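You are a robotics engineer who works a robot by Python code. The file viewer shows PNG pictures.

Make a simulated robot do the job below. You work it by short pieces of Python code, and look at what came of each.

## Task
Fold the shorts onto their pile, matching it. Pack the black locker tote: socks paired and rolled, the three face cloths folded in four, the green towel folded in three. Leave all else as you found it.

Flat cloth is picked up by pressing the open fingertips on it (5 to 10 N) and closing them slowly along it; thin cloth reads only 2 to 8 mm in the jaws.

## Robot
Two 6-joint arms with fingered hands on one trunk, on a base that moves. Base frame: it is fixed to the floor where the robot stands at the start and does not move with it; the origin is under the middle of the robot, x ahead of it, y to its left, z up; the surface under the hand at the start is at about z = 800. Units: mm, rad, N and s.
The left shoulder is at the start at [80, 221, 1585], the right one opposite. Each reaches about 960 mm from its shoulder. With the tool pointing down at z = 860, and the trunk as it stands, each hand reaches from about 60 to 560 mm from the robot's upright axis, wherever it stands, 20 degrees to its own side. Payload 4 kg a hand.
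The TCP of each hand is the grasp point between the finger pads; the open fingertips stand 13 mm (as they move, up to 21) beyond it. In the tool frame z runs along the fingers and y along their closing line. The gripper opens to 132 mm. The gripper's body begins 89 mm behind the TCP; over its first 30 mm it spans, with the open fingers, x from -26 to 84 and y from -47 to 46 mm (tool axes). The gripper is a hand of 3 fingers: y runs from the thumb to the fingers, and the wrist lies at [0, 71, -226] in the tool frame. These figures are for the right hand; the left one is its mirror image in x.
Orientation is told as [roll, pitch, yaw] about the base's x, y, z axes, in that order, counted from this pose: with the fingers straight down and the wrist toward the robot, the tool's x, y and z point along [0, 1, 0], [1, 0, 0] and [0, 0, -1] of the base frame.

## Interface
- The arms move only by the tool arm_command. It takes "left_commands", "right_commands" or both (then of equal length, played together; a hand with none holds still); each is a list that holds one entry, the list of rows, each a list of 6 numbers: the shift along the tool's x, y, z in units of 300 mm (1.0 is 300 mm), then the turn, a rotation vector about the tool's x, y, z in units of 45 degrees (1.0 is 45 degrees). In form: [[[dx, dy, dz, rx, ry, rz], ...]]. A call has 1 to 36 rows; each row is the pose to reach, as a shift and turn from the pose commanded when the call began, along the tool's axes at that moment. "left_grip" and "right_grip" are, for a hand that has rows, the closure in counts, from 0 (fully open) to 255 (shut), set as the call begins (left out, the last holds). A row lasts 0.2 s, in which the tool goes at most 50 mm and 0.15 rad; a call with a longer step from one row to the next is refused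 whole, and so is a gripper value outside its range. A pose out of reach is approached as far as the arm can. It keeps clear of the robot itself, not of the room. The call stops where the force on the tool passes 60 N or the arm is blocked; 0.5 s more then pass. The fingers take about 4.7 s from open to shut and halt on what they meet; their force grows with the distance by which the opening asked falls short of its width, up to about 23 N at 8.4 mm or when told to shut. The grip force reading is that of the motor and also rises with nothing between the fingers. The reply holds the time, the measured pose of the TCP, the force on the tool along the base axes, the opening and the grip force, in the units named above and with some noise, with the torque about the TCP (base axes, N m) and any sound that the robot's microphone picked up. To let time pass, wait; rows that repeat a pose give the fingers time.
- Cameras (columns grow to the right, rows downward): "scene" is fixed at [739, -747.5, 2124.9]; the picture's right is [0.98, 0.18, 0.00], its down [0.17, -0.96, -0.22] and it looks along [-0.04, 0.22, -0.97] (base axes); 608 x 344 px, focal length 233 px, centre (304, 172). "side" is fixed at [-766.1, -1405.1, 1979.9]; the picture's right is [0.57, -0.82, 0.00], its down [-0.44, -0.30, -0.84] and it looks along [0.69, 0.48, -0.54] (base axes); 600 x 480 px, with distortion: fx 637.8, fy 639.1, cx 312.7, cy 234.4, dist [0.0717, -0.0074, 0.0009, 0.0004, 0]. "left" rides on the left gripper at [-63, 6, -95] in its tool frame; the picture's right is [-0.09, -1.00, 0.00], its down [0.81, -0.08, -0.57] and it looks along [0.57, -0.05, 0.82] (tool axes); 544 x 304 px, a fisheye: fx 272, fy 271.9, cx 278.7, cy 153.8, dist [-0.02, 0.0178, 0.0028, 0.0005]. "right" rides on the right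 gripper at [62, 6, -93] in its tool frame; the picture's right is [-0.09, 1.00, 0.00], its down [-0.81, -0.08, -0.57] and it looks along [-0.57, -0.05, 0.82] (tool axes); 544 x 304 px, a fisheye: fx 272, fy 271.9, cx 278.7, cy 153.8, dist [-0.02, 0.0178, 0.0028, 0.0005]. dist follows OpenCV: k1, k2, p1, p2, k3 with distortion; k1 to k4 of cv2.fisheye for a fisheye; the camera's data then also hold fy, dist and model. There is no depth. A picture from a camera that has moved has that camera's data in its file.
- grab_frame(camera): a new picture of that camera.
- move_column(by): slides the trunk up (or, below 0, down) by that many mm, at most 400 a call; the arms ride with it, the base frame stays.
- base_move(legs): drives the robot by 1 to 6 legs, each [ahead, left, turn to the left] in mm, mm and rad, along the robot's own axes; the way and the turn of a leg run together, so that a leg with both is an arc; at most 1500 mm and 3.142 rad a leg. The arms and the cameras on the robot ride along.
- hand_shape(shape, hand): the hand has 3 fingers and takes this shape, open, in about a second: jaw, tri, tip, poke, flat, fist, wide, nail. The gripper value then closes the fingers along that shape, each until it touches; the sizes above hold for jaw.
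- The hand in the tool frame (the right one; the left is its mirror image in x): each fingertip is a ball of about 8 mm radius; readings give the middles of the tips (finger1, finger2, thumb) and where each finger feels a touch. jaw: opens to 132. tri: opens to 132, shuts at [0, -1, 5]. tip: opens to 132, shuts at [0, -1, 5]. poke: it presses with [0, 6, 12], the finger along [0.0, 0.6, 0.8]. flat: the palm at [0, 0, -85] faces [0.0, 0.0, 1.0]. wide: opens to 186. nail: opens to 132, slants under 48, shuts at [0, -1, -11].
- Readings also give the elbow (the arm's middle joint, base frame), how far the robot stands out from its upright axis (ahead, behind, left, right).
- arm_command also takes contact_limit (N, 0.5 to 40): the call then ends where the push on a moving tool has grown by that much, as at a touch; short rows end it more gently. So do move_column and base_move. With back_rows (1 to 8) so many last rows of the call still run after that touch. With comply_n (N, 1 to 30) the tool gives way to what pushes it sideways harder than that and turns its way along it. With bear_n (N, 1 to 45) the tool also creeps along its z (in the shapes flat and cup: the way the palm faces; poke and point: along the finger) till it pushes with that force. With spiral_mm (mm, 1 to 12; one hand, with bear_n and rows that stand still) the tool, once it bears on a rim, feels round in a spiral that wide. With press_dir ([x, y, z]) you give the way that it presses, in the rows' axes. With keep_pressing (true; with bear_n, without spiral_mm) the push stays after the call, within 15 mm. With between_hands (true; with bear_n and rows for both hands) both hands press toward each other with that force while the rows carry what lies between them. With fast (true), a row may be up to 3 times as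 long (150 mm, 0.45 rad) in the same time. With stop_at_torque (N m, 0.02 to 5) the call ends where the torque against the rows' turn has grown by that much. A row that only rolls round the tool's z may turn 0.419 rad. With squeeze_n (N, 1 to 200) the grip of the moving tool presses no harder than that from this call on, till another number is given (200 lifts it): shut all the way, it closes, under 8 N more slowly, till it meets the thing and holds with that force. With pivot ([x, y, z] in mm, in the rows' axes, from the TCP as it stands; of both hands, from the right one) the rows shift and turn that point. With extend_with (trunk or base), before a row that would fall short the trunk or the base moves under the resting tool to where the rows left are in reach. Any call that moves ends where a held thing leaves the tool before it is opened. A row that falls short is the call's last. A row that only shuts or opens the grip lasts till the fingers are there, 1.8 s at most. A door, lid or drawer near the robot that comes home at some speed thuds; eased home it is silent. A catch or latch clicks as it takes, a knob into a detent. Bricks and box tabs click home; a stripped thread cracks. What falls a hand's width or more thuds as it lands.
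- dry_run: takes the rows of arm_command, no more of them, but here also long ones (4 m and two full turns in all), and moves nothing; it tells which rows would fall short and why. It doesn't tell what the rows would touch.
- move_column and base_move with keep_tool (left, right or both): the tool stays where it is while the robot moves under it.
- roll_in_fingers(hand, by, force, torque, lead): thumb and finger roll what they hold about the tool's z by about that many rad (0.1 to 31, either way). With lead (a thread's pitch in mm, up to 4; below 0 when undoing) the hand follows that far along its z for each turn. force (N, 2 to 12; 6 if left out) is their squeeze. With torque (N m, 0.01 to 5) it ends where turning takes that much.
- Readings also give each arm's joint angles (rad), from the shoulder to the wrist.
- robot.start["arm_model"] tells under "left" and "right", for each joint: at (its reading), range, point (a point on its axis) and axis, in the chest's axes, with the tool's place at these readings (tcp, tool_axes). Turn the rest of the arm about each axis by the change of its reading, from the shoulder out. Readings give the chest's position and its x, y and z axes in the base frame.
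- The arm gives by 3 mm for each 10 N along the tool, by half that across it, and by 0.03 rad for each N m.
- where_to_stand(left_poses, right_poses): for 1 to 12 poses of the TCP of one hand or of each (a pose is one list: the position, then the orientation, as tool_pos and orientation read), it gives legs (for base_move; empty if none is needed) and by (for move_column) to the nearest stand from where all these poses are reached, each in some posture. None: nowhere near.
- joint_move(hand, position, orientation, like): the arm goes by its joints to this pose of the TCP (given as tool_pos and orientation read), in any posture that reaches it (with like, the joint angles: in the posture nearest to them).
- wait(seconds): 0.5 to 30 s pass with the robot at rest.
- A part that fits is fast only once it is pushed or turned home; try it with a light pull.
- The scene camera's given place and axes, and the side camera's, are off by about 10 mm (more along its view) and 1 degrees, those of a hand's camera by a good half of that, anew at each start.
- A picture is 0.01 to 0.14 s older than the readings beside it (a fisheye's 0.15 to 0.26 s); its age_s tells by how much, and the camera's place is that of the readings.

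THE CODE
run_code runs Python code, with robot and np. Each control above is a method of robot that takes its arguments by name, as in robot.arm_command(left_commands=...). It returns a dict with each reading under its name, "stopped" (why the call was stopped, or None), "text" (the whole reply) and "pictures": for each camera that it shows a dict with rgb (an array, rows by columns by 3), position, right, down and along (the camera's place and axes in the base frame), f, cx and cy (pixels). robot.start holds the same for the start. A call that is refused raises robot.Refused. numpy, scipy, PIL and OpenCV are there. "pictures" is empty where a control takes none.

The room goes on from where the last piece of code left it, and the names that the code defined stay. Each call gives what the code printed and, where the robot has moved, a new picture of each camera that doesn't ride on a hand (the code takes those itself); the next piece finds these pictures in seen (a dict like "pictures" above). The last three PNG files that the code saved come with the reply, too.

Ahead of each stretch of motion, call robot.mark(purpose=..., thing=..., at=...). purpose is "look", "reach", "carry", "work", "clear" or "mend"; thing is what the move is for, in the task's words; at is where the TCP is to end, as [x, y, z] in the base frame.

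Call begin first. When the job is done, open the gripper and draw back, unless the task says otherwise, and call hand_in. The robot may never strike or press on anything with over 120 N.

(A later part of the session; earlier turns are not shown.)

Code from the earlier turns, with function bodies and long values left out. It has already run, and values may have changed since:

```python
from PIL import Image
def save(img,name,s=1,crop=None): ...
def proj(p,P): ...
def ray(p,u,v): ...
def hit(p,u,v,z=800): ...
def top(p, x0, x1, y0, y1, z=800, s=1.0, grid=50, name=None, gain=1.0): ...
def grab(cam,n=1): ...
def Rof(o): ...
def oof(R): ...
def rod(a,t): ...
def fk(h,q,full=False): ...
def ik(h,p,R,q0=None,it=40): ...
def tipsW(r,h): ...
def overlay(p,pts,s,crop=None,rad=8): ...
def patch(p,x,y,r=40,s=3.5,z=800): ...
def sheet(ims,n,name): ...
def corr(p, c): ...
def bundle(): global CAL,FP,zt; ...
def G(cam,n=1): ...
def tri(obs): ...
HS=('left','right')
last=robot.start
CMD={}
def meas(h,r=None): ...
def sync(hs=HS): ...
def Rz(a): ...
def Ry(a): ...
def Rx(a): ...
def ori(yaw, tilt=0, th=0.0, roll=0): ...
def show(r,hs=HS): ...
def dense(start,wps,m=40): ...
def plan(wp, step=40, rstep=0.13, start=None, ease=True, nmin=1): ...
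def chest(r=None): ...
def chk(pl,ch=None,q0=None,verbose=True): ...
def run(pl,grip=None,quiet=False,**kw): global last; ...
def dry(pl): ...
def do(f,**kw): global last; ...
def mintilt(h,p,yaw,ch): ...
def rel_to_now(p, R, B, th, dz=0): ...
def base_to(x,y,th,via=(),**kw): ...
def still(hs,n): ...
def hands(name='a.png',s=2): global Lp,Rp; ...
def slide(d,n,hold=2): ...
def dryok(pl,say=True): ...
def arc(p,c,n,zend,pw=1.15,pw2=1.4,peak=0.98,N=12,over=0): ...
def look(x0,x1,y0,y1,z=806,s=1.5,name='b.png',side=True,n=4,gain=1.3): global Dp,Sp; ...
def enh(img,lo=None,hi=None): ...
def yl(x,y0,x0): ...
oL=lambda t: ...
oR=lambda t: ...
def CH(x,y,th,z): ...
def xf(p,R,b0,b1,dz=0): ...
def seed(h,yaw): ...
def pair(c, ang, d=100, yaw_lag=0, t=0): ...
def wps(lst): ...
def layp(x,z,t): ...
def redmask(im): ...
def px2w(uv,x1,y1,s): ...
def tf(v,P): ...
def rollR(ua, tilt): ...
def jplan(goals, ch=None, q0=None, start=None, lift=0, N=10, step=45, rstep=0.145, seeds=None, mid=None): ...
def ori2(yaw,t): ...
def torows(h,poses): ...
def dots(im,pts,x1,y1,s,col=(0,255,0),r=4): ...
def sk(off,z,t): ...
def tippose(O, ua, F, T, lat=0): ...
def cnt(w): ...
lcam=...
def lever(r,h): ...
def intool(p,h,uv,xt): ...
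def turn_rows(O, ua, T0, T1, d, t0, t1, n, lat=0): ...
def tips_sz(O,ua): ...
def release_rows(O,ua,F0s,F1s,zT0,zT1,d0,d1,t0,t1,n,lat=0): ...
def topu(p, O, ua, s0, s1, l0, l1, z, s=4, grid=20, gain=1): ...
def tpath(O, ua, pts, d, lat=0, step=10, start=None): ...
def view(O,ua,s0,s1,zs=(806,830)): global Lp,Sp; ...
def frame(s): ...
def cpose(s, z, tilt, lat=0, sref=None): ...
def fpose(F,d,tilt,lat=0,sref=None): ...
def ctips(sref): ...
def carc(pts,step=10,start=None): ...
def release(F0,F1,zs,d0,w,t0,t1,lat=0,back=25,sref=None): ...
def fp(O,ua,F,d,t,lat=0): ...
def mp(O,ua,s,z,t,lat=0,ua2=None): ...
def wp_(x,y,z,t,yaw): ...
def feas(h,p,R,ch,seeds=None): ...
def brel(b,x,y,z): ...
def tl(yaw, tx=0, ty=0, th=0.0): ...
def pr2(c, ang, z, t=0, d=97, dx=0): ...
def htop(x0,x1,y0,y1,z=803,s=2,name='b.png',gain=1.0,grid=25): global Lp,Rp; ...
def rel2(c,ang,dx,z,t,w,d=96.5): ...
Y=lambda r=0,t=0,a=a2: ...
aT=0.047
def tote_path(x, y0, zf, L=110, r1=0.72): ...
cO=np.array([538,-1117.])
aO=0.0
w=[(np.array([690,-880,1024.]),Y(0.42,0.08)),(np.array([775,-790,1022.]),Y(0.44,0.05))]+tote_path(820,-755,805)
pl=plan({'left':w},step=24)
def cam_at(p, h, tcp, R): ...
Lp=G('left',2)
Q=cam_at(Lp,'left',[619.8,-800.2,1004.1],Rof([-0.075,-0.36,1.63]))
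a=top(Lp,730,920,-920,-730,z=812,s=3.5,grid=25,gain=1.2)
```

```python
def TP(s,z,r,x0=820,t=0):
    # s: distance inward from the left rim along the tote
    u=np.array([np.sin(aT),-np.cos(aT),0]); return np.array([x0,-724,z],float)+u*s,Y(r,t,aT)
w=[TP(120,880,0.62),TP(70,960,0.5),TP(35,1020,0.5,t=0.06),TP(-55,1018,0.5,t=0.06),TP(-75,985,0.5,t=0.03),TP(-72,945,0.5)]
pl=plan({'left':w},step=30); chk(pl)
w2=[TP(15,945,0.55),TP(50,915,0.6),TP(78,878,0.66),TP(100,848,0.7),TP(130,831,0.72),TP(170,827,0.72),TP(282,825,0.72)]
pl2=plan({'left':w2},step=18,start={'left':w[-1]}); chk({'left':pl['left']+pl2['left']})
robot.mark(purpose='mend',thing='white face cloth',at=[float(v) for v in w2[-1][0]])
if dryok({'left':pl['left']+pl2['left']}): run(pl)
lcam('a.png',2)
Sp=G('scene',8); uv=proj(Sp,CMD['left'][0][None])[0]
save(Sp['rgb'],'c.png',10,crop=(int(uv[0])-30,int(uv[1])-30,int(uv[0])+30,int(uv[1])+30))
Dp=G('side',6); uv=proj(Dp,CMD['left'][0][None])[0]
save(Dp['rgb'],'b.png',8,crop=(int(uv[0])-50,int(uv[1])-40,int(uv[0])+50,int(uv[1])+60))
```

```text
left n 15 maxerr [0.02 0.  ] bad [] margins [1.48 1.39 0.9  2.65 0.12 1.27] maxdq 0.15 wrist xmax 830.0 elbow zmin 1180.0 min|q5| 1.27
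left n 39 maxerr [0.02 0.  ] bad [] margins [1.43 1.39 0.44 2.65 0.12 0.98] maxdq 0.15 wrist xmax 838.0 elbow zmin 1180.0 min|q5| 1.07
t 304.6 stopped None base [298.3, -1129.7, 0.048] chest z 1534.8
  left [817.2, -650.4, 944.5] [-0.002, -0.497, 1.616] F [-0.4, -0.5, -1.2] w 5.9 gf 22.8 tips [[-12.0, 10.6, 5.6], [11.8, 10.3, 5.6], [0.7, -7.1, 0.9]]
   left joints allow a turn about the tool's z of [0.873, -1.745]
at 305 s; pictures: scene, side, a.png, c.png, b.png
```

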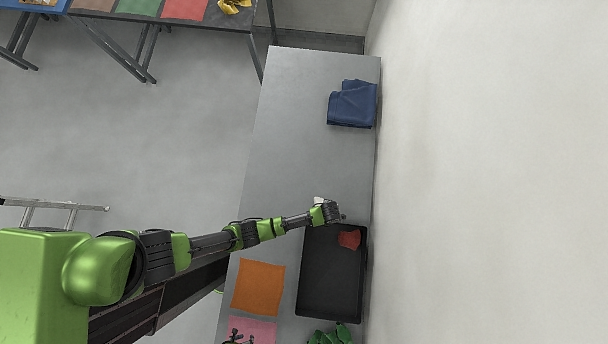

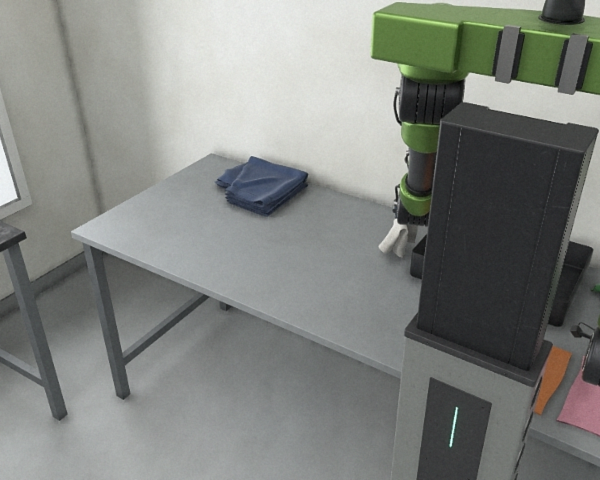

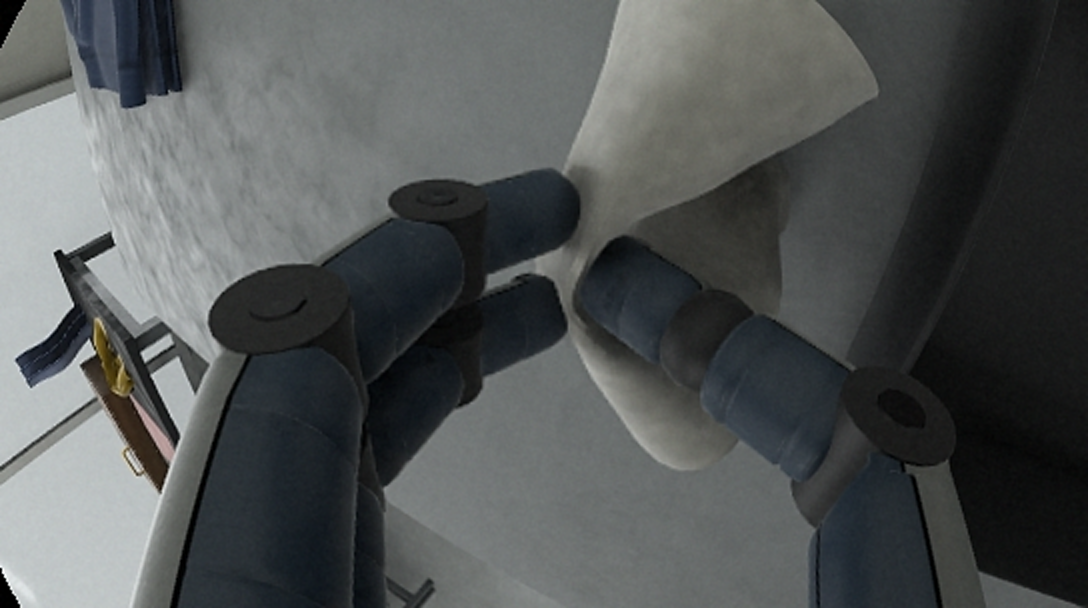

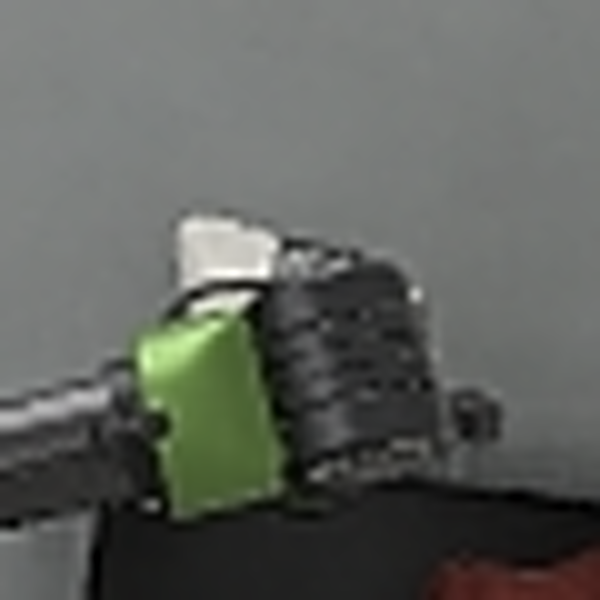

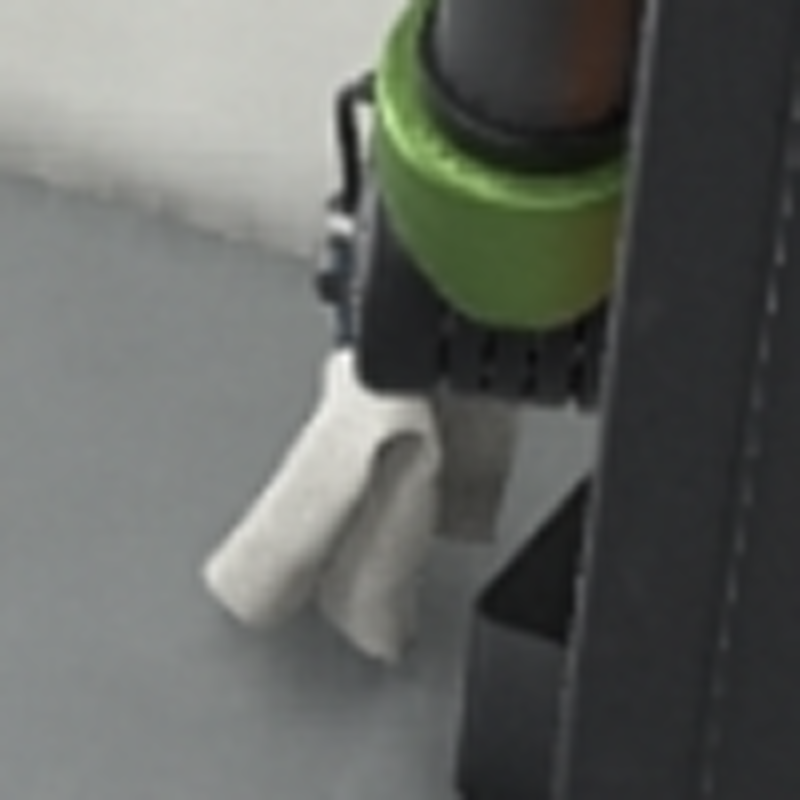

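```python
pl=plan({'left':w2[:-1]},step=17); chk(pl)
if dryok(pl): run(pl)
lcam('a.png',2)
look(720,1070,-1000,-680,z=815,s=2.3,name='c.png',side=False,n=8,gain=1)
```

```text
left n 19 maxerr [0. 0.] bad [] margins [1.51 1.4  0.79 2.68 0.3  1.2 ] maxdq 0.07 wrist xmax 833.0 elbow zmin 1180.0 min|q5| 1.21
t 310.2 stopped None base [298.3, -1129.7, 0.048] chest z 1534.8
  left [828.6, -892.5, 827.8] [0.002, -0.716, 1.614] F [-0.2, -0.6, -1.0] w 6.0 gf 22.7 tips [[-12.0, 10.6, 5.6], [11.8, 10.3, 5.6], [0.0, -6.0, 1.3]]
   left joints allow a turn about the tool's z of [0.524, -0.873]
at 310 s; pictures: scene, side, a.png, c.png
```

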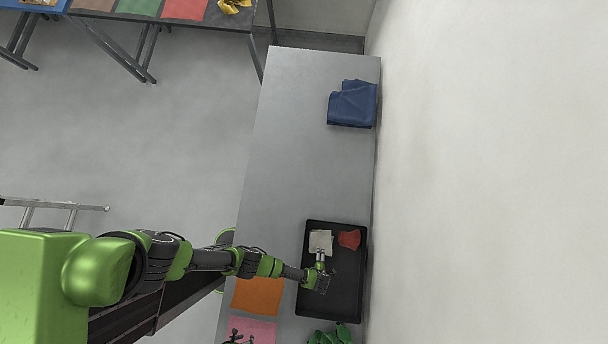

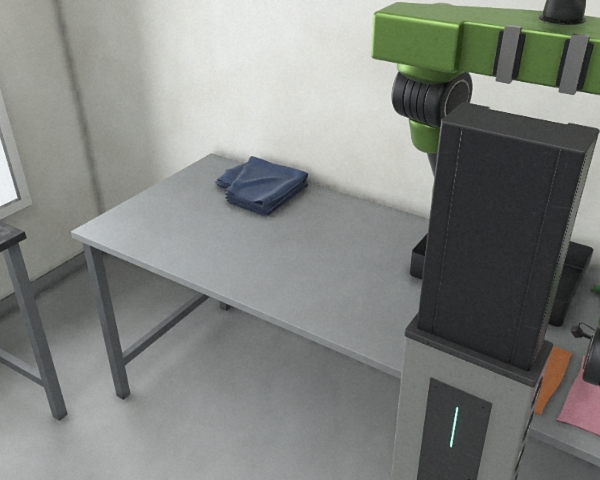

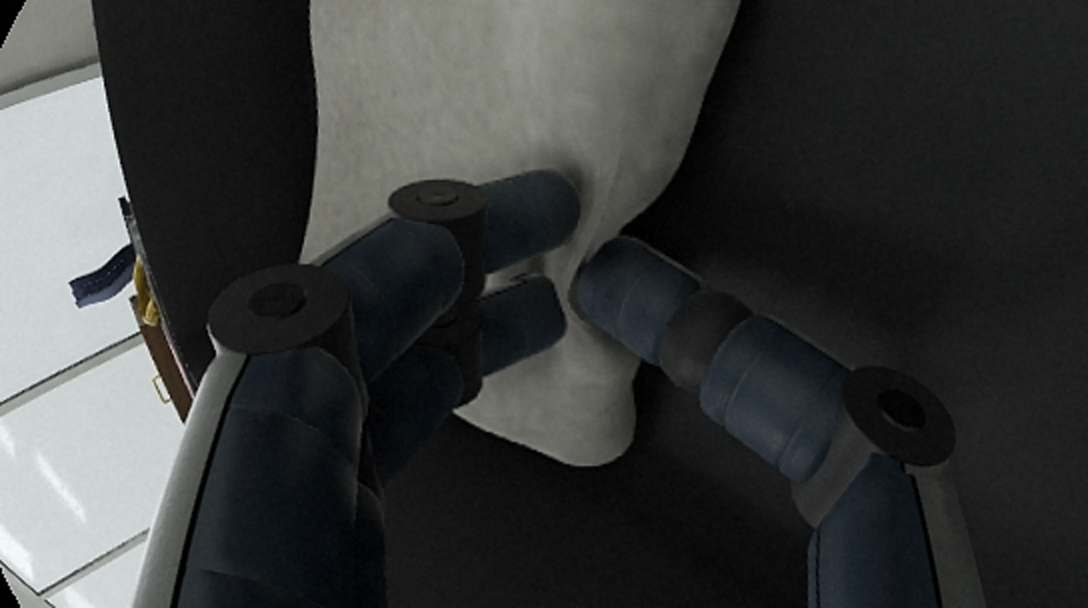

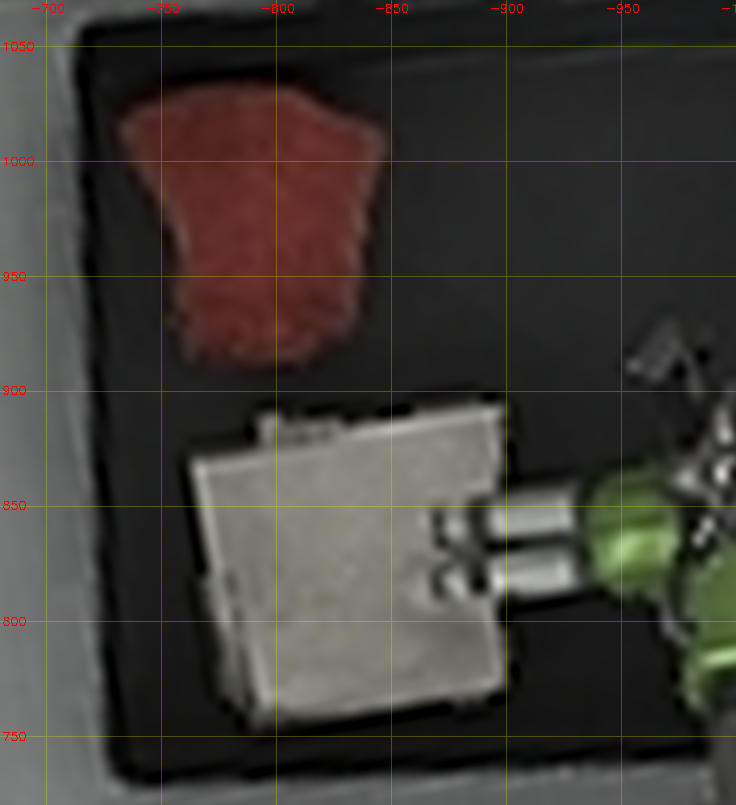

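```python
rows=[TP(170+0.1*i,827+0.5*i,0.72-0.004*i) for i in range(1,8)]
rows+=plan({'left':[TP(186,850,0.55),TP(170,915,0.2,x0=812),TP(150,935,0.1,x0=795,t=0.05)]},step=18,start={'left':rows[-1]},ease=False)['left']
pl={'left':rows}; chk(pl)
robot.mark(purpose='clear',thing='white face cloth',at=[float(v) for v in rows[-1][0]])
if dryok(pl): run(pl,grip={'left':cnt(40)})
lcam('a.png',2)
Sp=G('scene',8)
Image.fromarray(np.hstack([top(p,730,930,-930,-730,z=815,s=3.5,grid=25,gain=1.2) for p in (Lp,Sp)])).save('b.png')
```

```text
left n 15 maxerr [0.03 0.  ] bad [] margins [1.64 1.3  0.8  2.26 0.32 1.2 ] maxdq 0.12 wrist xmax 833.0 elbow zmin 1170.0 min|q5| 1.21
t 313.7 stopped None base [298.3, -1129.7, 0.048] chest z 1534.8
  left [802.4, -871.7, 935.6] [-0.051, -0.098, 1.614] F [-0.5, -0.5, -0.6] w 41.0 gf 0.1 tips [[-11.6, 28.2, 5.1], [12.3, 28.4, 4.7], [-0.1, -29.1, 4.1]]
   left joints allow a turn about the tool's z of [0.524, -1.396]
at 314 s; pictures: scene, side, a.png, b.png
```

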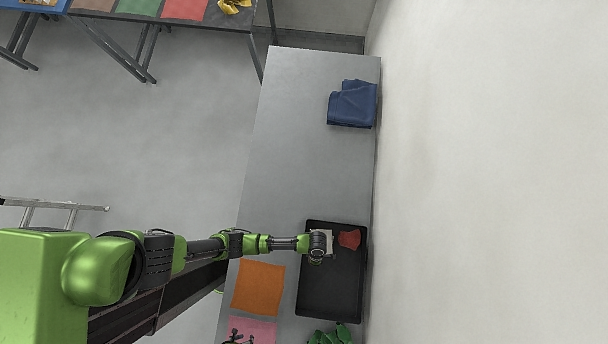

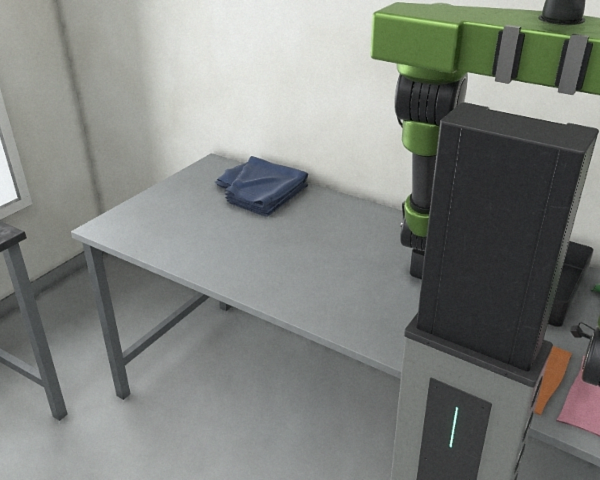

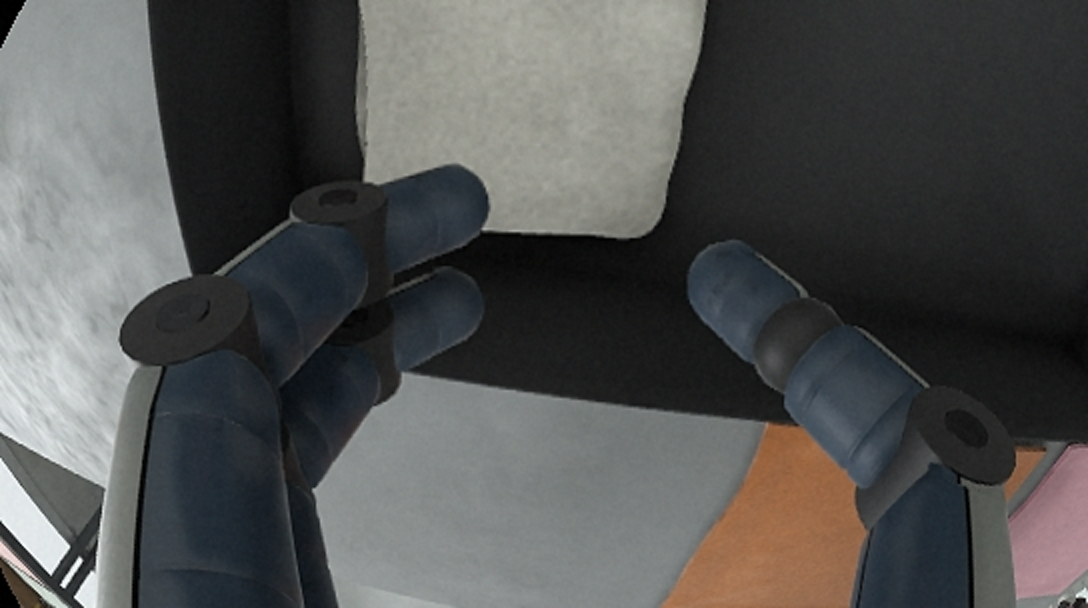

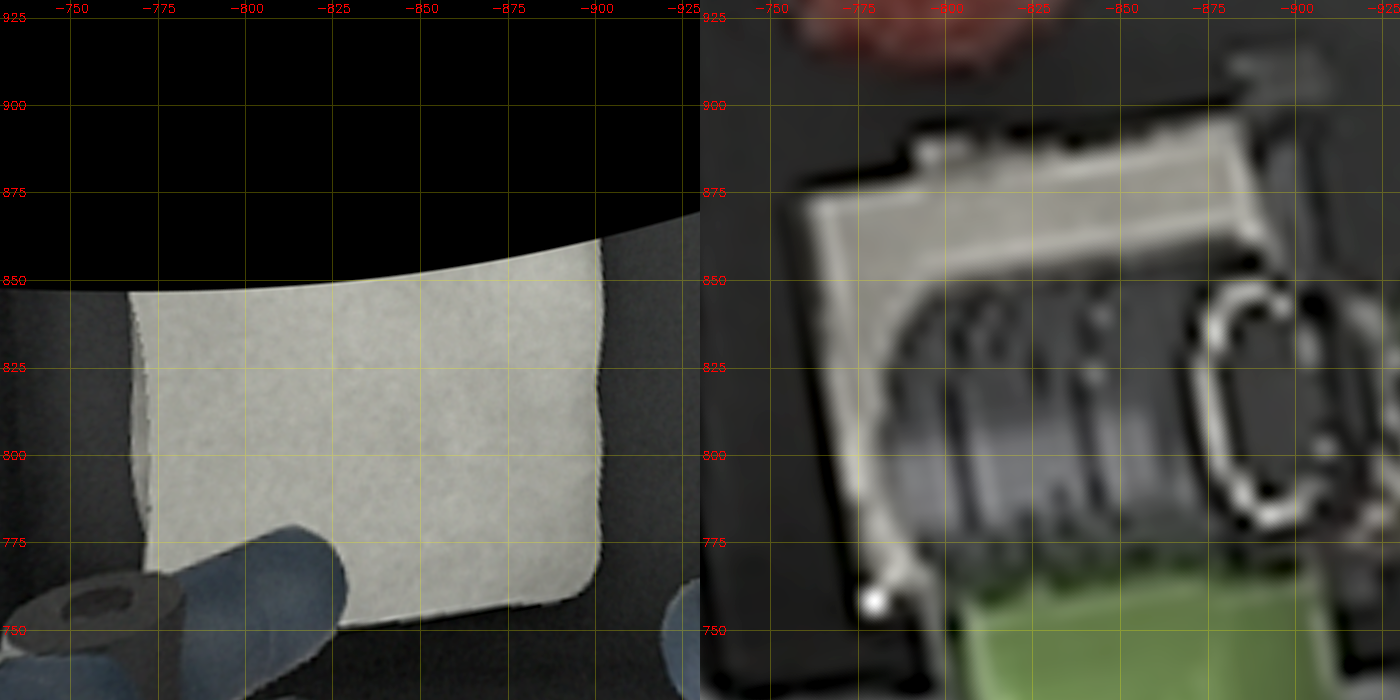

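```python
g=pr2(cO,aO,872,0.26)
pl=plan({'left':[(np.array([740,-900,950.]),ori(1.3,0.25,aT)),(np.array([630,-975,925.]),ori(0.6,0.36,aT)),g['left']],
         'right':[(np.array([540,-1310,888.]),ori(0,0.33,0.05)),(np.array([539,-1260,882.]),ori(0,0.3,0.02)),g['right']]},step=36,rstep=0.14)
chk(pl)
robot.mark(purpose='reach',thing='orange face cloth',at=[float(v) for v in pr2(cO,aO,816)['left'][0]])
if dryok(pl): run(pl,grip={h:cnt(50) for h in HS})
htop(380,700,-1280,-960,z=805,s=2.3)
```

```text
left n 14 maxerr [0.01 0.  ] bad [] margins [1.27 0.74 0.56 2.19 0.15 1.57] maxdq 0.12 wrist xmax 774.0 elbow zmin 1158.0 min|q5| 1.72
right n 14 maxerr [0.02 0.  ] bad [] margins [1.25 0.55 0.52 2.59 0.19 2.31] maxdq 0.07 wrist xmax 548.0 elbow zmin 1179.0 min|q5| 1.81
arms apart min 194 at 13
t 317.7 stopped None base [298.3, -1129.7, 0.048] chest z 1534.8
  left [537.9, -1018.3, 872.4] [0.0, -0.26, -0.002] F [-0.2, 0.1, -0.7] w 49.8 gf 0.1 tips [[-11.9, 32.9, 4.7], [11.7, 32.4, 4.7], [0.0, -34.4, 3.6]]
  right [538.1, -1212.0, 872.2] [0.002, -0.264, 0.002] F [0.3, -0.4, -1.3] w 49.4 gf 0.1 tips [[11.5, 33.0, 5.1], [-12.1, 33.0, 4.5], [-0.1, -33.5, 4.4]]
   left joints allow a turn about the tool's z of [3.665, -2.094]
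   right joints allow a turn about the tool's z of [1.92, -0.698]
at 318 s; pictures: scene, side, b.png
```

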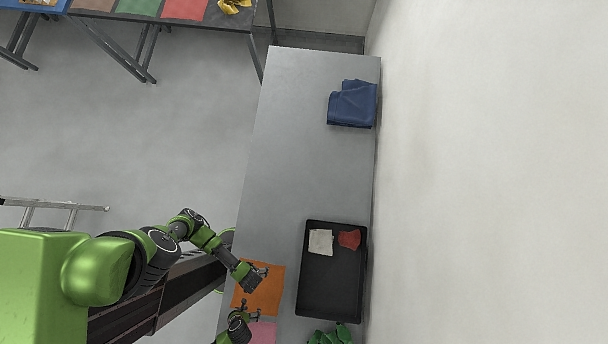

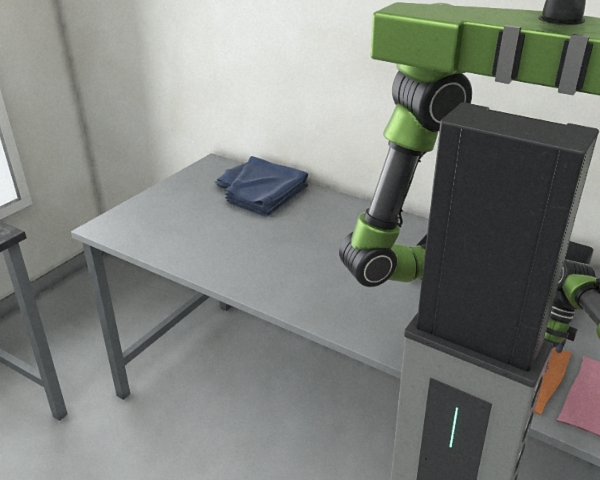

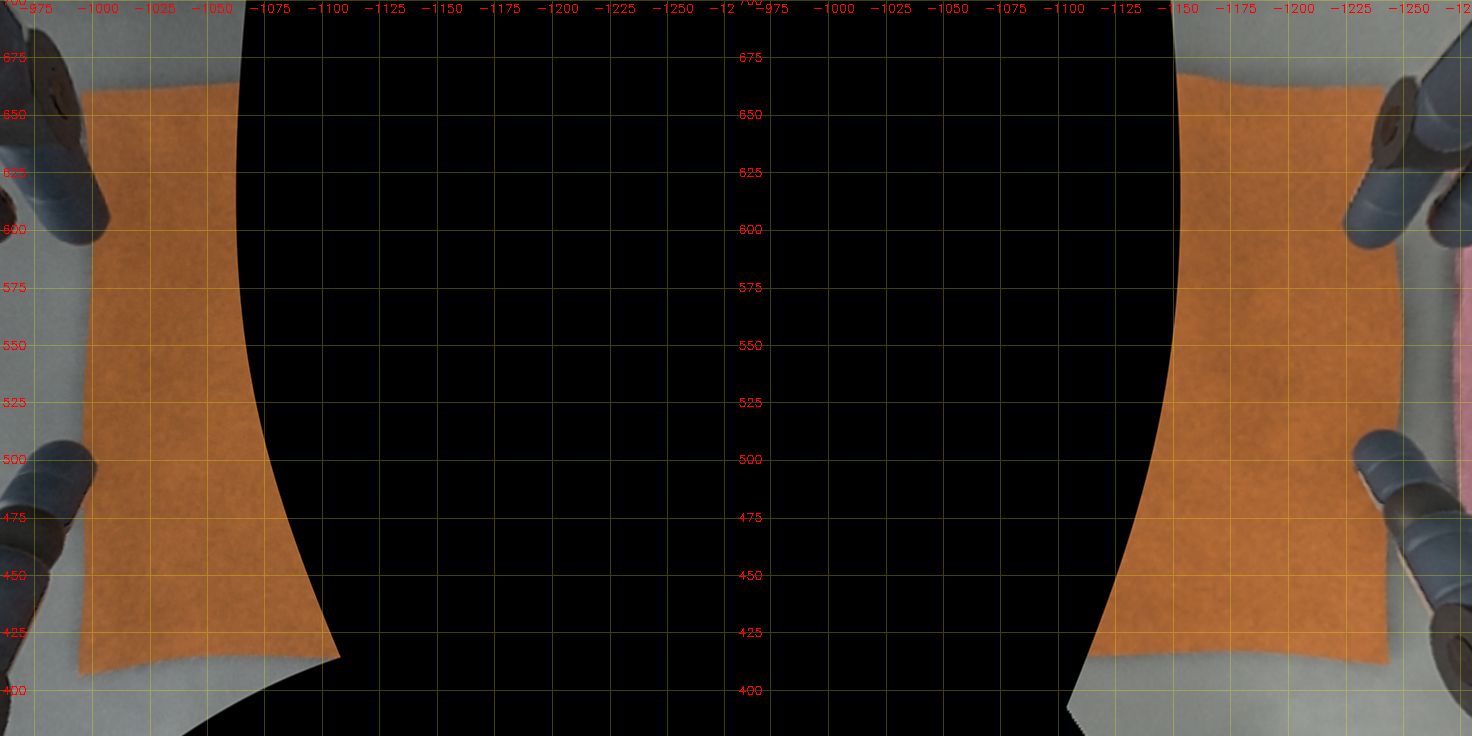

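```python
def press(hs,n=5,N=8):
    F0={h:np.array(last[h+'_wrist_force']) for h in hs}; M0={h:np.array(last[h+'_ft_torque']) for h in hs}
    run(still(hs,n),bear_n=N,quiet=True); out={}
    for h in hs:
        dF=np.array(last[h+'_wrist_force'])-F0[h]; dM=(np.array(last[h+'_ft_torque'])-M0[h])*1000
        lv=np.array([-dM[1],dM[0],0])/max(dF[2],1e-3); R=meas(h)[1]; out[h]=(dF[2],lv@R[:,0],lv@R[:,1])
        print(h,'at',last[h+'_tool_pos'],'dF',dF.round(1),'lever tool x,y',round(out[h][1]),round(out[h][2]))
    return out
cO=np.array([539.4,-1122.5]); aO=0.009
pl=plan(wps([pr2(cO,aO,845,0.12),pr2(cO,aO,821,-0.006)]),step=20); chk(pl)
if dryok(pl):
    run(pl,quiet=True); o=press(HS)
    if all(v[0]>5 and abs(v[2])<29 for v in o.values()):
        robot.mark(purpose='work',thing='orange face cloth',at=[float(v) for v in pr2(cO,aO,821,dx=-8)['left'][0]])
        run(still(HS,5),grip={h:255 for h in HS},bear_n=9)
hands(s=1.4)
```

```text
left n 4 maxerr [0. 0.] bad [] margins [1.28 0.77 0.72 2.55 0.03 2.44] maxdq 0.12 wrist xmax 611.0 elbow zmin 1161.0 min|q5| 1.88
right n 4 maxerr [0.01 0.  ] bad [] margins [1.29 0.74 0.7  2.52 0.05 2.35] maxdq 0.11 wrist xmax 612.0 elbow zmin 1163.0 min|q5| 1.84
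arms apart min 194 at 0
left at [539.2, -1024.7, 816.4] dF [0.  0.8 9. ] lever tool x,y 5 16
right at [541.0, -1217.8, 816.3] dF [ 0.1 -1.3  7.1] lever tool x,y -2 24
t 324.7 stopped None base [298.2, -1129.7, 0.048] chest z 1534.9
  left [539.6, -1024.8, 815.9] [-0.005, 0.0, 0.007] F [-0.2, -1.0, 8.1] w 3.7 gf 23.3 tips [[-12.5, 5.9, 5.1], [11.7, 6.8, 4.9], [0.6, -12.1, 3.0]]
  right [541.2, -1217.3, 815.7] [0.002, 0.004, 0.009] F [0.8, 1.4, 9.2] w 4.6 gf 22.4 tips [[11.9, 9.0, 4.2], [-12.3, 9.3, 3.9], [-0.4, -10.4, 4.2]]
   left_mean force [-0.19, -0.94, 6.96]
   right_mean force [1.33, 1.07, 7.88]
   left joints allow a turn about the tool's z of [0.349, -2.269]
   right joints allow a turn about the tool's z of [2.269, -0.524]
at 325 s; pictures: scene, side, a.png
```

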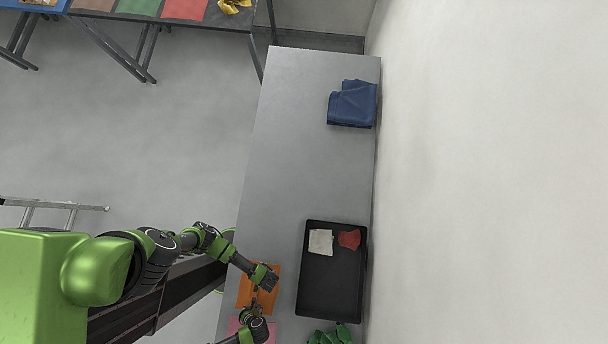

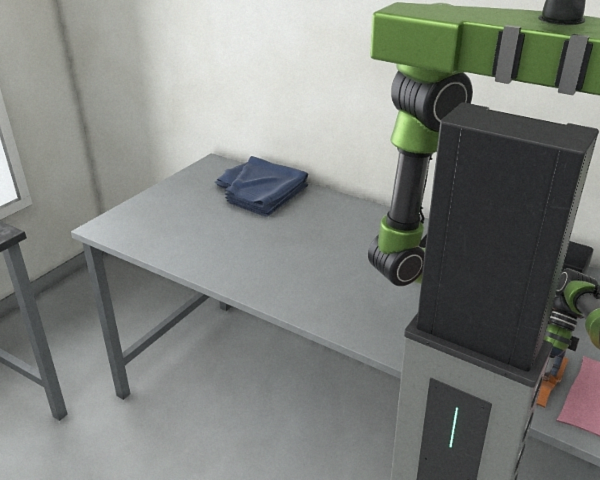

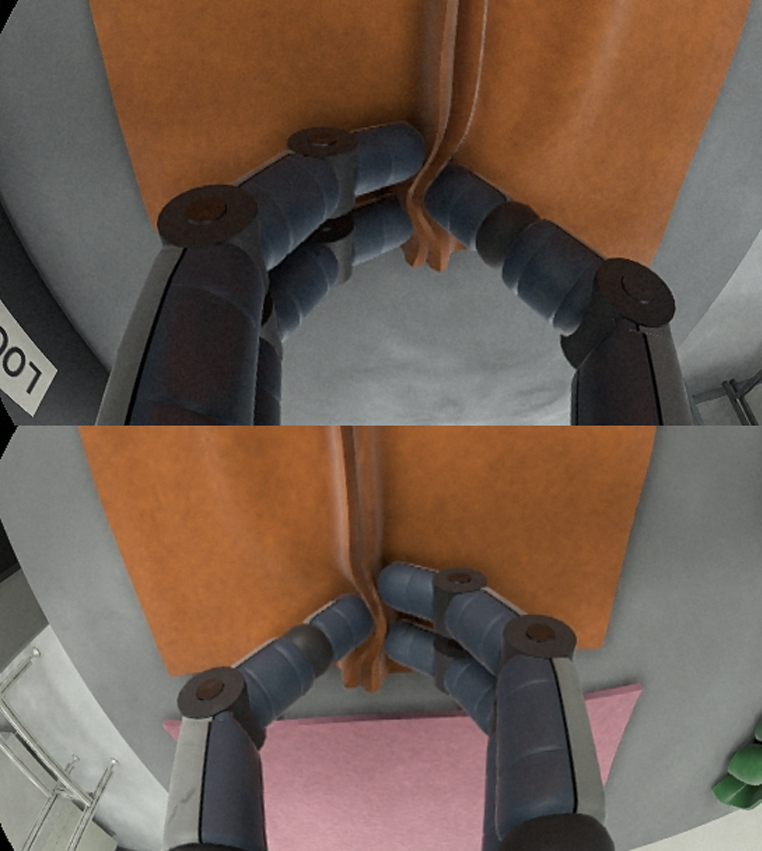

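```python
def fold1(c,a,e=-8,d=95.8,c2=None,a2=None):
    c2=c if c2 is None else c2; a2=a if a2 is None else a2
    up=[pr2(c,a,850,0.18,d=d,dx=10),pr2((c+c2)/2,(a+a2)/2,897,0.4,d=d,dx=50),pr2(c2,a2,926,0.52,d=d,dx=e+118)]
    dn=[pr2(c2,a2,912,0.55,d=d,dx=e+112),pr2(c2,a2,866,0.65,d=d,dx=e+60),pr2(c2,a2,826,0.72,d=d,dx=e+10),pr2(c2,a2,821,0.72,d=d,dx=e)]
    p1=plan(wps(up),step=24); p2=plan(wps(dn),step=18,start=up[-1])
    pl={h:p1[h]+p2[h] for h in HS}; chk(pl)
    if dryok(pl): run(pl); return True
if fold1(cO,aO):
    hands(s=1.4)
    robot.mark(purpose='clear',thing='orange face cloth',at=[float(v) for v in pr2(cO,aO,883,dx=-3)['left'][0]])
    rel2(cO,aO,-8,821,0.72,34,d=95.8)
    htop(470,700,-1280,-960,z=809,s=2.3)
```

```text
left n 18 maxerr [0.01 0.  ] bad [] margins [0.8  0.61 0.6  2.56 0.08 1.97] maxdq 0.13 wrist xmax 598.0 elbow zmin 1163.0 min|q5| 1.2
right n 18 maxerr [0.01 0.  ] bad [] margins [0.76 0.59 0.58 2.54 0.1  1.85] maxdq 0.13 wrist xmax 600.0 elbow zmin 1165.0 min|q5| 1.19
arms apart min 192 at 17
t 328.9 stopped None base [298.3, -1129.7, 0.048] chest z 1534.8
  left [530.1, -1026.3, 820.4] [0.002, -0.724, 0.007] F [-0.1, -2.2, -1.4] w 2.8 gf 22.9 tips [[-11.6, 7.1, 5.1], [12.0, 7.4, 5.6], [0.0, -9.8, 3.5]]
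  right [531.5, -1219.1, 821.1] [-0.004, -0.722, 0.012] F [0.4, -0.6, -1.3] w 4.9 gf 22.7 tips [[12.6, 9.7, 5.6], [-11.2, 9.0, 4.5], [-0.2, -7.8, 1.6]]
   left joints allow a turn about the tool's z of [2.967, -1.222]
   right joints allow a turn about the tool's z of [1.047, -2.793]
left n 12 maxerr [0.02 0.  ] bad [] margins [0.8  0.6  0.59 2.68 0.31 1.97] maxdq 0.11 wrist xmax 508.0 elbow zmin 1187.0 min|q5| 1.2
right n 12 maxerr [0.02 0.  ] bad [] margins [0.76 0.58 0.58 2.67 0.34 1.85] maxdq 0.11 wrist xmax 510.0 elbow zmin 1192.0 min|q5| 1.19
arms apart min 191 at 7
t 331.7 stopped None base [298.2, -1129.7, 0.048] chest z 1534.8
  left [534.7, -1024.0, 881.7] [-0.003, -0.421, 0.007] F [-1.2, -0.4, -1.8] w 35.5 gf 0.0 tips [[-11.9, 25.9, 4.5], [11.7, 25.7, 4.9], [-0.5, -27.2, 3.9]]
  right [536.2, -1220.6, 882.6] [0.002, -0.419, 0.012] F [0.5, -1.0, -0.8] w 35.2 gf 0.0 tips [[12.0, 25.0, 5.0], [-12.5, 25.4, 5.0], [0.2, -26.7, 4.1]]
   left joints allow a turn about the tool's z of [4.014, -1.745]
   right joints allow a turn about the tool's z of [1.571, -4.014]
at 332 s; pictures: scene, side, a.png, b.png
```

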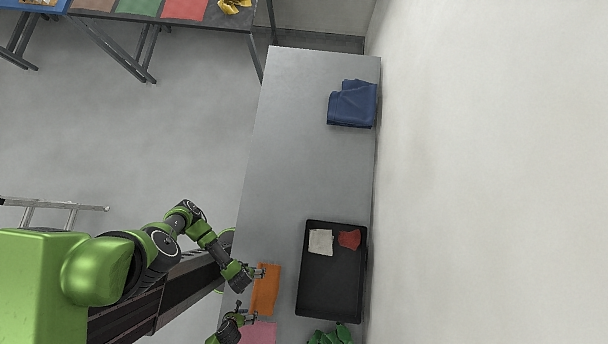

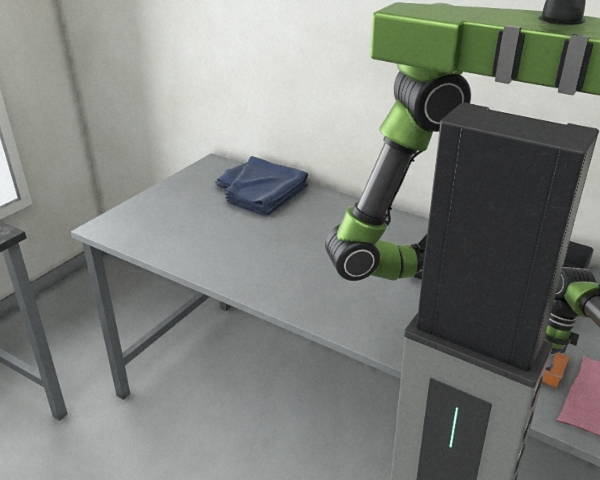

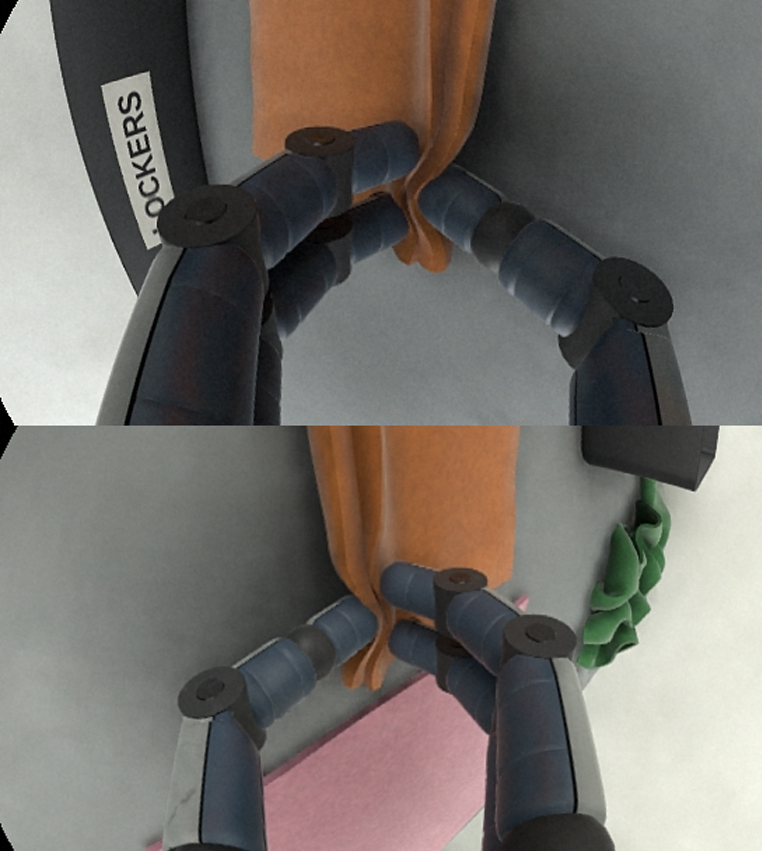

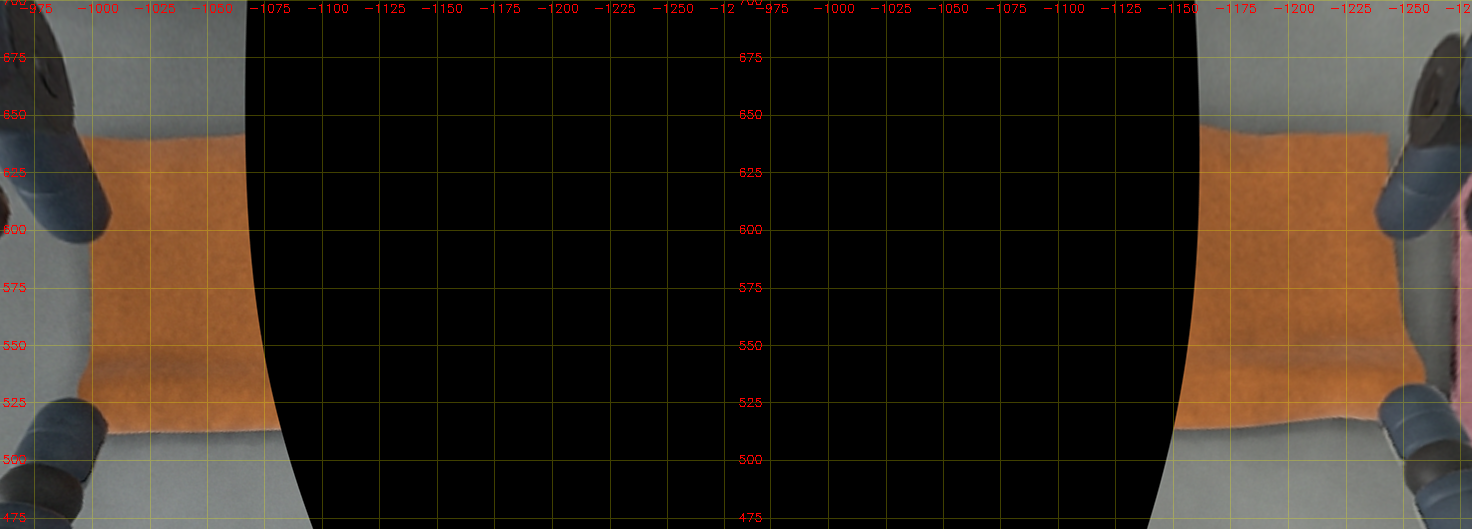

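```python
def m2(c,a,z,r=0,dy=0,d=41,lam=(0.15,0.15),yr=np.pi/2,yl=np.pi/2):
    # left hand far, right hand near; r: fingers to the left; lam: wrists lean apart
    n=np.array([np.cos(a),np.sin(a),0]); u=np.array([-n[1],n[0],0]); c=np.r_[c[:2],z]+u*dy
    return {'left':(c+n*d,ori(yl,-lam[0],a,r)),'right':(c-n*d,ori(yr,lam[1],a,r))}
cM=np.array([572,-1122.]); aM=0.009
for yr in (np.pi/2,-np.pi/2):
    for lam in [(0.1,0.1),(0.15,0.15),(0.2,0.2),(0.1,0.3),(0.25,0.25)]:
        print('right yaw',round(yr,2),lam)
        seq=[m2(cM,aM,850,lam=lam,yr=yr,d=60),m2(cM,aM,818,lam=lam,yr=yr),m2(cM,aM,930,-0.4,lam=lam,yr=yr),m2(cM,aM,824,-0.6,dy=115,lam=lam,yr=yr)]
        for g in seq[1:]: print('   ',[feas(h,*g[h],chest())[0] for h in HS])
        p1=plan(wps(seq[:1]),step=80,rstep=0.3); p2=plan(wps(seq[1:]),step=30,rstep=.2,start=seq[0]); pl={h:p1[h]+p2[h] for h in HS}
        print('  n',len(p1['left']),len(pl['left']),dryok(pl))
```

```text
right yaw 1.57 (0.1, 0.1)
    [(0.0, -0.86, 4), (0.0, -0.06, 4)]
    [(0.0, -0.59, 4), (192.0, -0.0, 4)]
    [(0.0, -0.25, 4), (39.7, -0.0, 2)]
left hand would fall short: row 9 (row 9: the arm would meet the other arm; short by 12.0 mm and 0.017 rad; another posture of the arm reaches the last pose; with extend_with the robot looks for a place from which the rows are in reach)
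right hand would fall short: row 5, 6, 7, 8, 9, 10, 11, 12, 13, 14, 15, 16, 17, 18, 19 (row 5: joint 5 at its end (1 is at the shoulder); short by 9.0 mm and 0.14 rad; the last pose is in reach with the trunk moved by -100.0 mm; with extend_with the robot looks for a place from which the rows are in reach)
  n 7 19 False
right yaw 1.57 (0.15, 0.15)
    [(0.0, -0.81, 4), (0.0, -0.07, 4)]
    [(0.0, -0.55, 4), (188.8, -0.0, 4)]
    [(0.0, -0.23, 4), (39.1, -0.0, 2)]
left hand would fall short: row 9 (row 9: the arm would meet the other arm; short by 16.0 mm and 0.017 rad; another posture of the arm reaches the last pose; with extend_with the robot looks for a place from which the rows are in reach)
right hand would fall short: row 5, 6, 7, 9, 10, 11, 12, 13, 14, 15, 16, 17, 18, 19 (row 5: joint 5 at its end (1 is at the shoulder); short by 8.0 mm and 0.122 rad; the last pose is in reach with the trunk moved by -100.0 mm; with extend_with the robot looks for a place from which the rows are in reach)
  n 7 19 False
right yaw 1.57 (0.2, 0.2)
    [(0.0, -0.77, 4), (0.0, -0.07, 4)]
    [(0.0, -0.51, 4), (185.6, -0.0, 4)]
    [(0.0, -0.21, 4), (37.6, -0.02, 2)]
right hand would fall short: row 5, 6, 7, 10, 11, 12, 13, 14, 15, 16, 17, 18, 19 (row 5: joint 5 at its end (1 is at the shoulder); short by 5.0 mm and 0.07 rad; the last pose is in reach with the trunk moved by -100.0 mm; with extend_with the robot looks for a place from which the rows are in reach)
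  n 7 19 False
right yaw 1.57 (0.1, 0.3)
    [(0.0, -0.86, 4), (0.0, -0.08, 4)]
    [(0.0, -0.59, 4), (179.6, -0.0, 4)]
    [(0.0, -0.25, 4), (35.5, -0.09, 4)]
right hand would fall short: row 6, 7, 10, 11, 12, 13, 14, 15, 16, 17, 18, 19 (row 6: joint 5 at its end (1 is at the shoulder); short by 18.0 mm and 0.279 rad; the last pose is in reach with the trunk moved by -100.0 mm; with extend_with the robot looks for a place from which the rows are in reach)
  n 7 19 False
right yaw 1.57 (0.25, 0.25)
    [(0.0, -0.73, 4), (0.0, -0.08, 4)]
    [(0.0, -0.47, 4), (182.5, -0.0, 4)]
    [(0.0, -0.19, 4), (36.2, -0.06, 2)]
right hand would fall short: row 6, 7, 10, 11, 12, 13, 14, 15, 16, 17, 18, 19 (row 6: joint 5 at its end (1 is at the shoulder); short by 18.0 mm and 0.279 rad; the last pose is in reach with the trunk moved by -100.0 mm; with extend_with the robot looks for a place from which the rows are in reach)
  n 7 19 False
right yaw -1.57 (0.1, 0.1)
    [(0.0, -0.86, 4), (0.0, -0.73, 1)]
    [(0.0, -0.59, 4), (0.0, -0.4, 5)]
    [(0.0, -0.25, 4), (0.0, -0.22, 5)]
right hand would fall short: row 19 (row 19: the arm would meet the other arm; short by 12.0 mm and 0.0 rad; no clear posture reaches the last pose from here; it does with the base -71.0 mm ahead and 71.0 to the left and the trunk moved by -150.0; it does with the tool turned by [0.0, -0.436, 0.297] rad about the base axes; with extend_with the robot looks for a place from which the rows are in reach)
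  n 7 19 False
right yaw -1.57 (0.15, 0.15)
    [(0.0, -0.81, 4), (0.0, -0.72, 1)]
    [(0.0, -0.55, 4), (0.0, -0.39, 5)]
    [(0.0, -0.23, 4), (0.0, -0.21, 5)]
right hand would fall short: row 18, 19 (row 18: the arm would meet the other arm; short by 5.0 mm and 0.0 rad; no clear posture reaches the last pose from here; it does with the base -100.0 mm ahead and 0.0 to the left and the trunk moved by -300.0; it does with the tool turned by [0.0, -0.436, 0.297] rad about the base axes; with extend_with the robot looks for a place from which the rows are in reach)
  n 7 19 False
right yaw -1.57 (0.2, 0.2)
    [(0.0, -0.77, 4), (0.0, -0.7, 1)]
    [(0.0, -0.51, 4), (0.0, -0.38, 5)]
    [(0.0, -0.21, 4), (0.0, -0.2, 5)]
right hand would fall short: row 18, 19 (row 18: the arm would meet the other arm; short by 11.0 mm and 0.0 rad; no clear posture reaches the last pose from here; it does with the base -100.0 mm ahead and 0.0 to the left and the trunk moved by -300.0; it does with the tool turned by [0.0, -0.436, 0.297] rad about the base axes; with extend_with the robot looks for a place from which the rows are in reach)
  n 7 19 False
right yaw -1.57 (0.1, 0.3)
    [(0.0, -0.86, 4), (0.0, -0.66, 5)]
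    [(0.0, -0.59, 4), (0.0, -0.35, 5)]
    [(0.0, -0.25, 4), (0.0, -0.18, 5)]
right hand would fall short: row 18, 19 (row 18: the arm would meet the other arm; short by 8.0 mm and 0.0 rad; no clear posture reaches the last pose from here; it does with the base -71.0 mm ahead and 71.0 to the left and the trunk moved by -300.0; it does with the tool turned by [0.0, -0.209, 0.14] rad about the base axes; with extend_with the robot looks for a place from which the rows are in reach)
  n 7 19 False
right yaw -1.57 (0.25, 0.25)
    [(0.0, -0.73, 4), (0.0, -0.69, 1)]
    [(0.0, -0.47, 4), (0.0, -0.36, 5)]
    [(0.0, -0.19, 4), (0.0, -0.19, 5)]
right hand would fall short: row 18, 19 (row 18: the arm would meet the other arm; short by 18.0 mm and 0.017 rad; no clear posture reaches the last pose from here; it does with the base -100.0 mm ahead and 0.0 to the left and the trunk moved by -300.0; it does with the tool turned by [0.0, -0.436, 0.297] rad about the base axes; with extend_with the robot looks for a place from which the rows are in reach)
  n 7 19 False
at 332 s; pictures: scene, side
```

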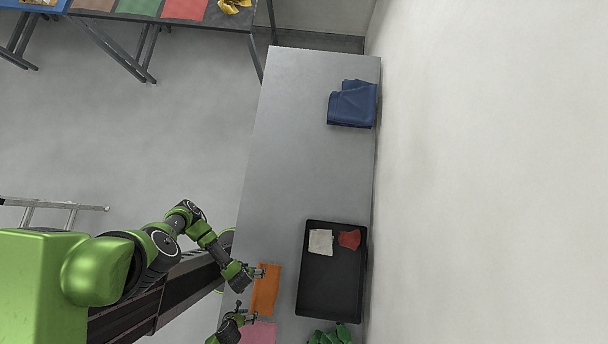

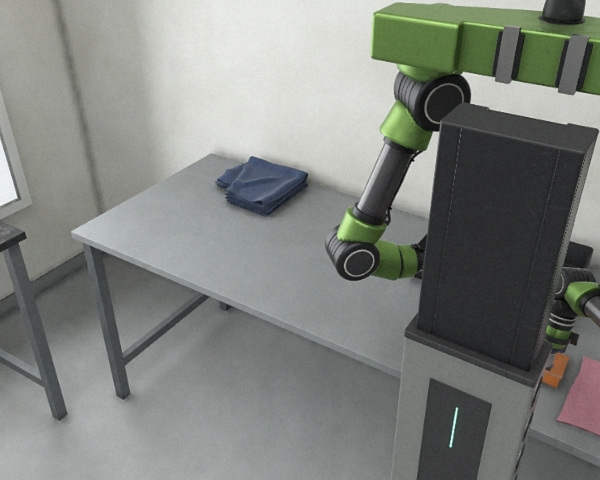

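```python
def m2(c,a,z,r=0,dy=0,d=44,lam=0.2,k=0.047):
    # left hand near, right hand far, thumbs opposite; r: fingers to the left; lam: wrists lean apart
    n=np.array([np.cos(a),np.sin(a),0]); u=np.array([-n[1],n[0],0]); c=np.r_[c[:2],z]+u*dy
    return {'left':(c-n*d,ori(np.pi/2,lam,a,r+k)),'right':(c+n*d,ori(-np.pi/2,-lam,a,r-k))}
def camgap(pl):
    # least distance from either camera housing to the other hand's body (a box round its axis)
    out=[]
    for (pa,Ra),(pb,Rb) in zip(pl['left'],pl['right']):
        g=[]
        for (p,R,sx),(q,Q,sy) in (((pa,Ra,-1),(pb,Rb,1)),((pb,Rb,1),(pa,Ra,-1))):
            P=np.array([[sx*x,y,z] for x in (40,62,84) for y in (-12,24) for z in (-80,-119)])@R.T+p
            L=(P-q)@Q; L[:,0]*=sy
            for lo,hi in (([-28,-60,-89],[28,60,13]),([-28,-47,-140],[35,47,-89]),([35,-12,-119],[84,24,-80])):
                g.append(np.linalg.norm(np.maximum(0,np.maximum(np.array(lo)-L,L-np.array(hi))),axis=1).min())
        out.append(min(g))
    return np.round(out)
cM=np.array([573,-1122.]); aM=0.009
gl=m2(cM,aM,850,d=50)
mid={'left':(np.array([520,-1050,885.]),ori(0.85,0.36,aM)),'right':(np.array([600,-1195,885.]),ori(-0.85,0.15,aM))}
p1=plan(wps([mid,gl,m2(cM,aM,826)]),step=25,rstep=0.14)
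seq=[m2(cM,aM,819),m2(cM,aM,860,-0.1,dy=-8),m2(cM,aM,905,-0.25,dy=-35),m2(cM,aM,938,-0.35,dy=-75),m2(cM,aM,920,-0.4,dy=-68),m2(cM,aM,826,-0.6,dy=42)]
p2=plan(wps(seq),step=25,start=m2(cM,aM,826))
pl={h:p1[h]+p2[h] for h in HS}; chk(pl); print(len(p1['left']),camgap(pl)); print(dryok(pl))
```

```text
left n 29 maxerr [0.01 0.  ] bad [] margins [0.89 0.56 0.56 1.43 0.34 0.79] maxdq 0.28 wrist xmax 507.0 elbow zmin 1177.0 min|q5| 0.62
right n 29 maxerr [0.01 0.  ] bad [] margins [1.03 0.64 0.58 2.17 0.31 0.47] maxdq 0.15 wrist xmax 668.0 elbow zmin 1158.0 min|q5| 1.23
arms apart min 132 at 23
15 [25. 24. 28. 37. 36. 30. 30. 25. 12.  6.  1. 14. 22. 20. 12. 12. 12. 12. 12. 12. 12. 12. 12. 12. 12. 12. 12. 12. 12.]
True
at 332 s; pictures: scene, side
```

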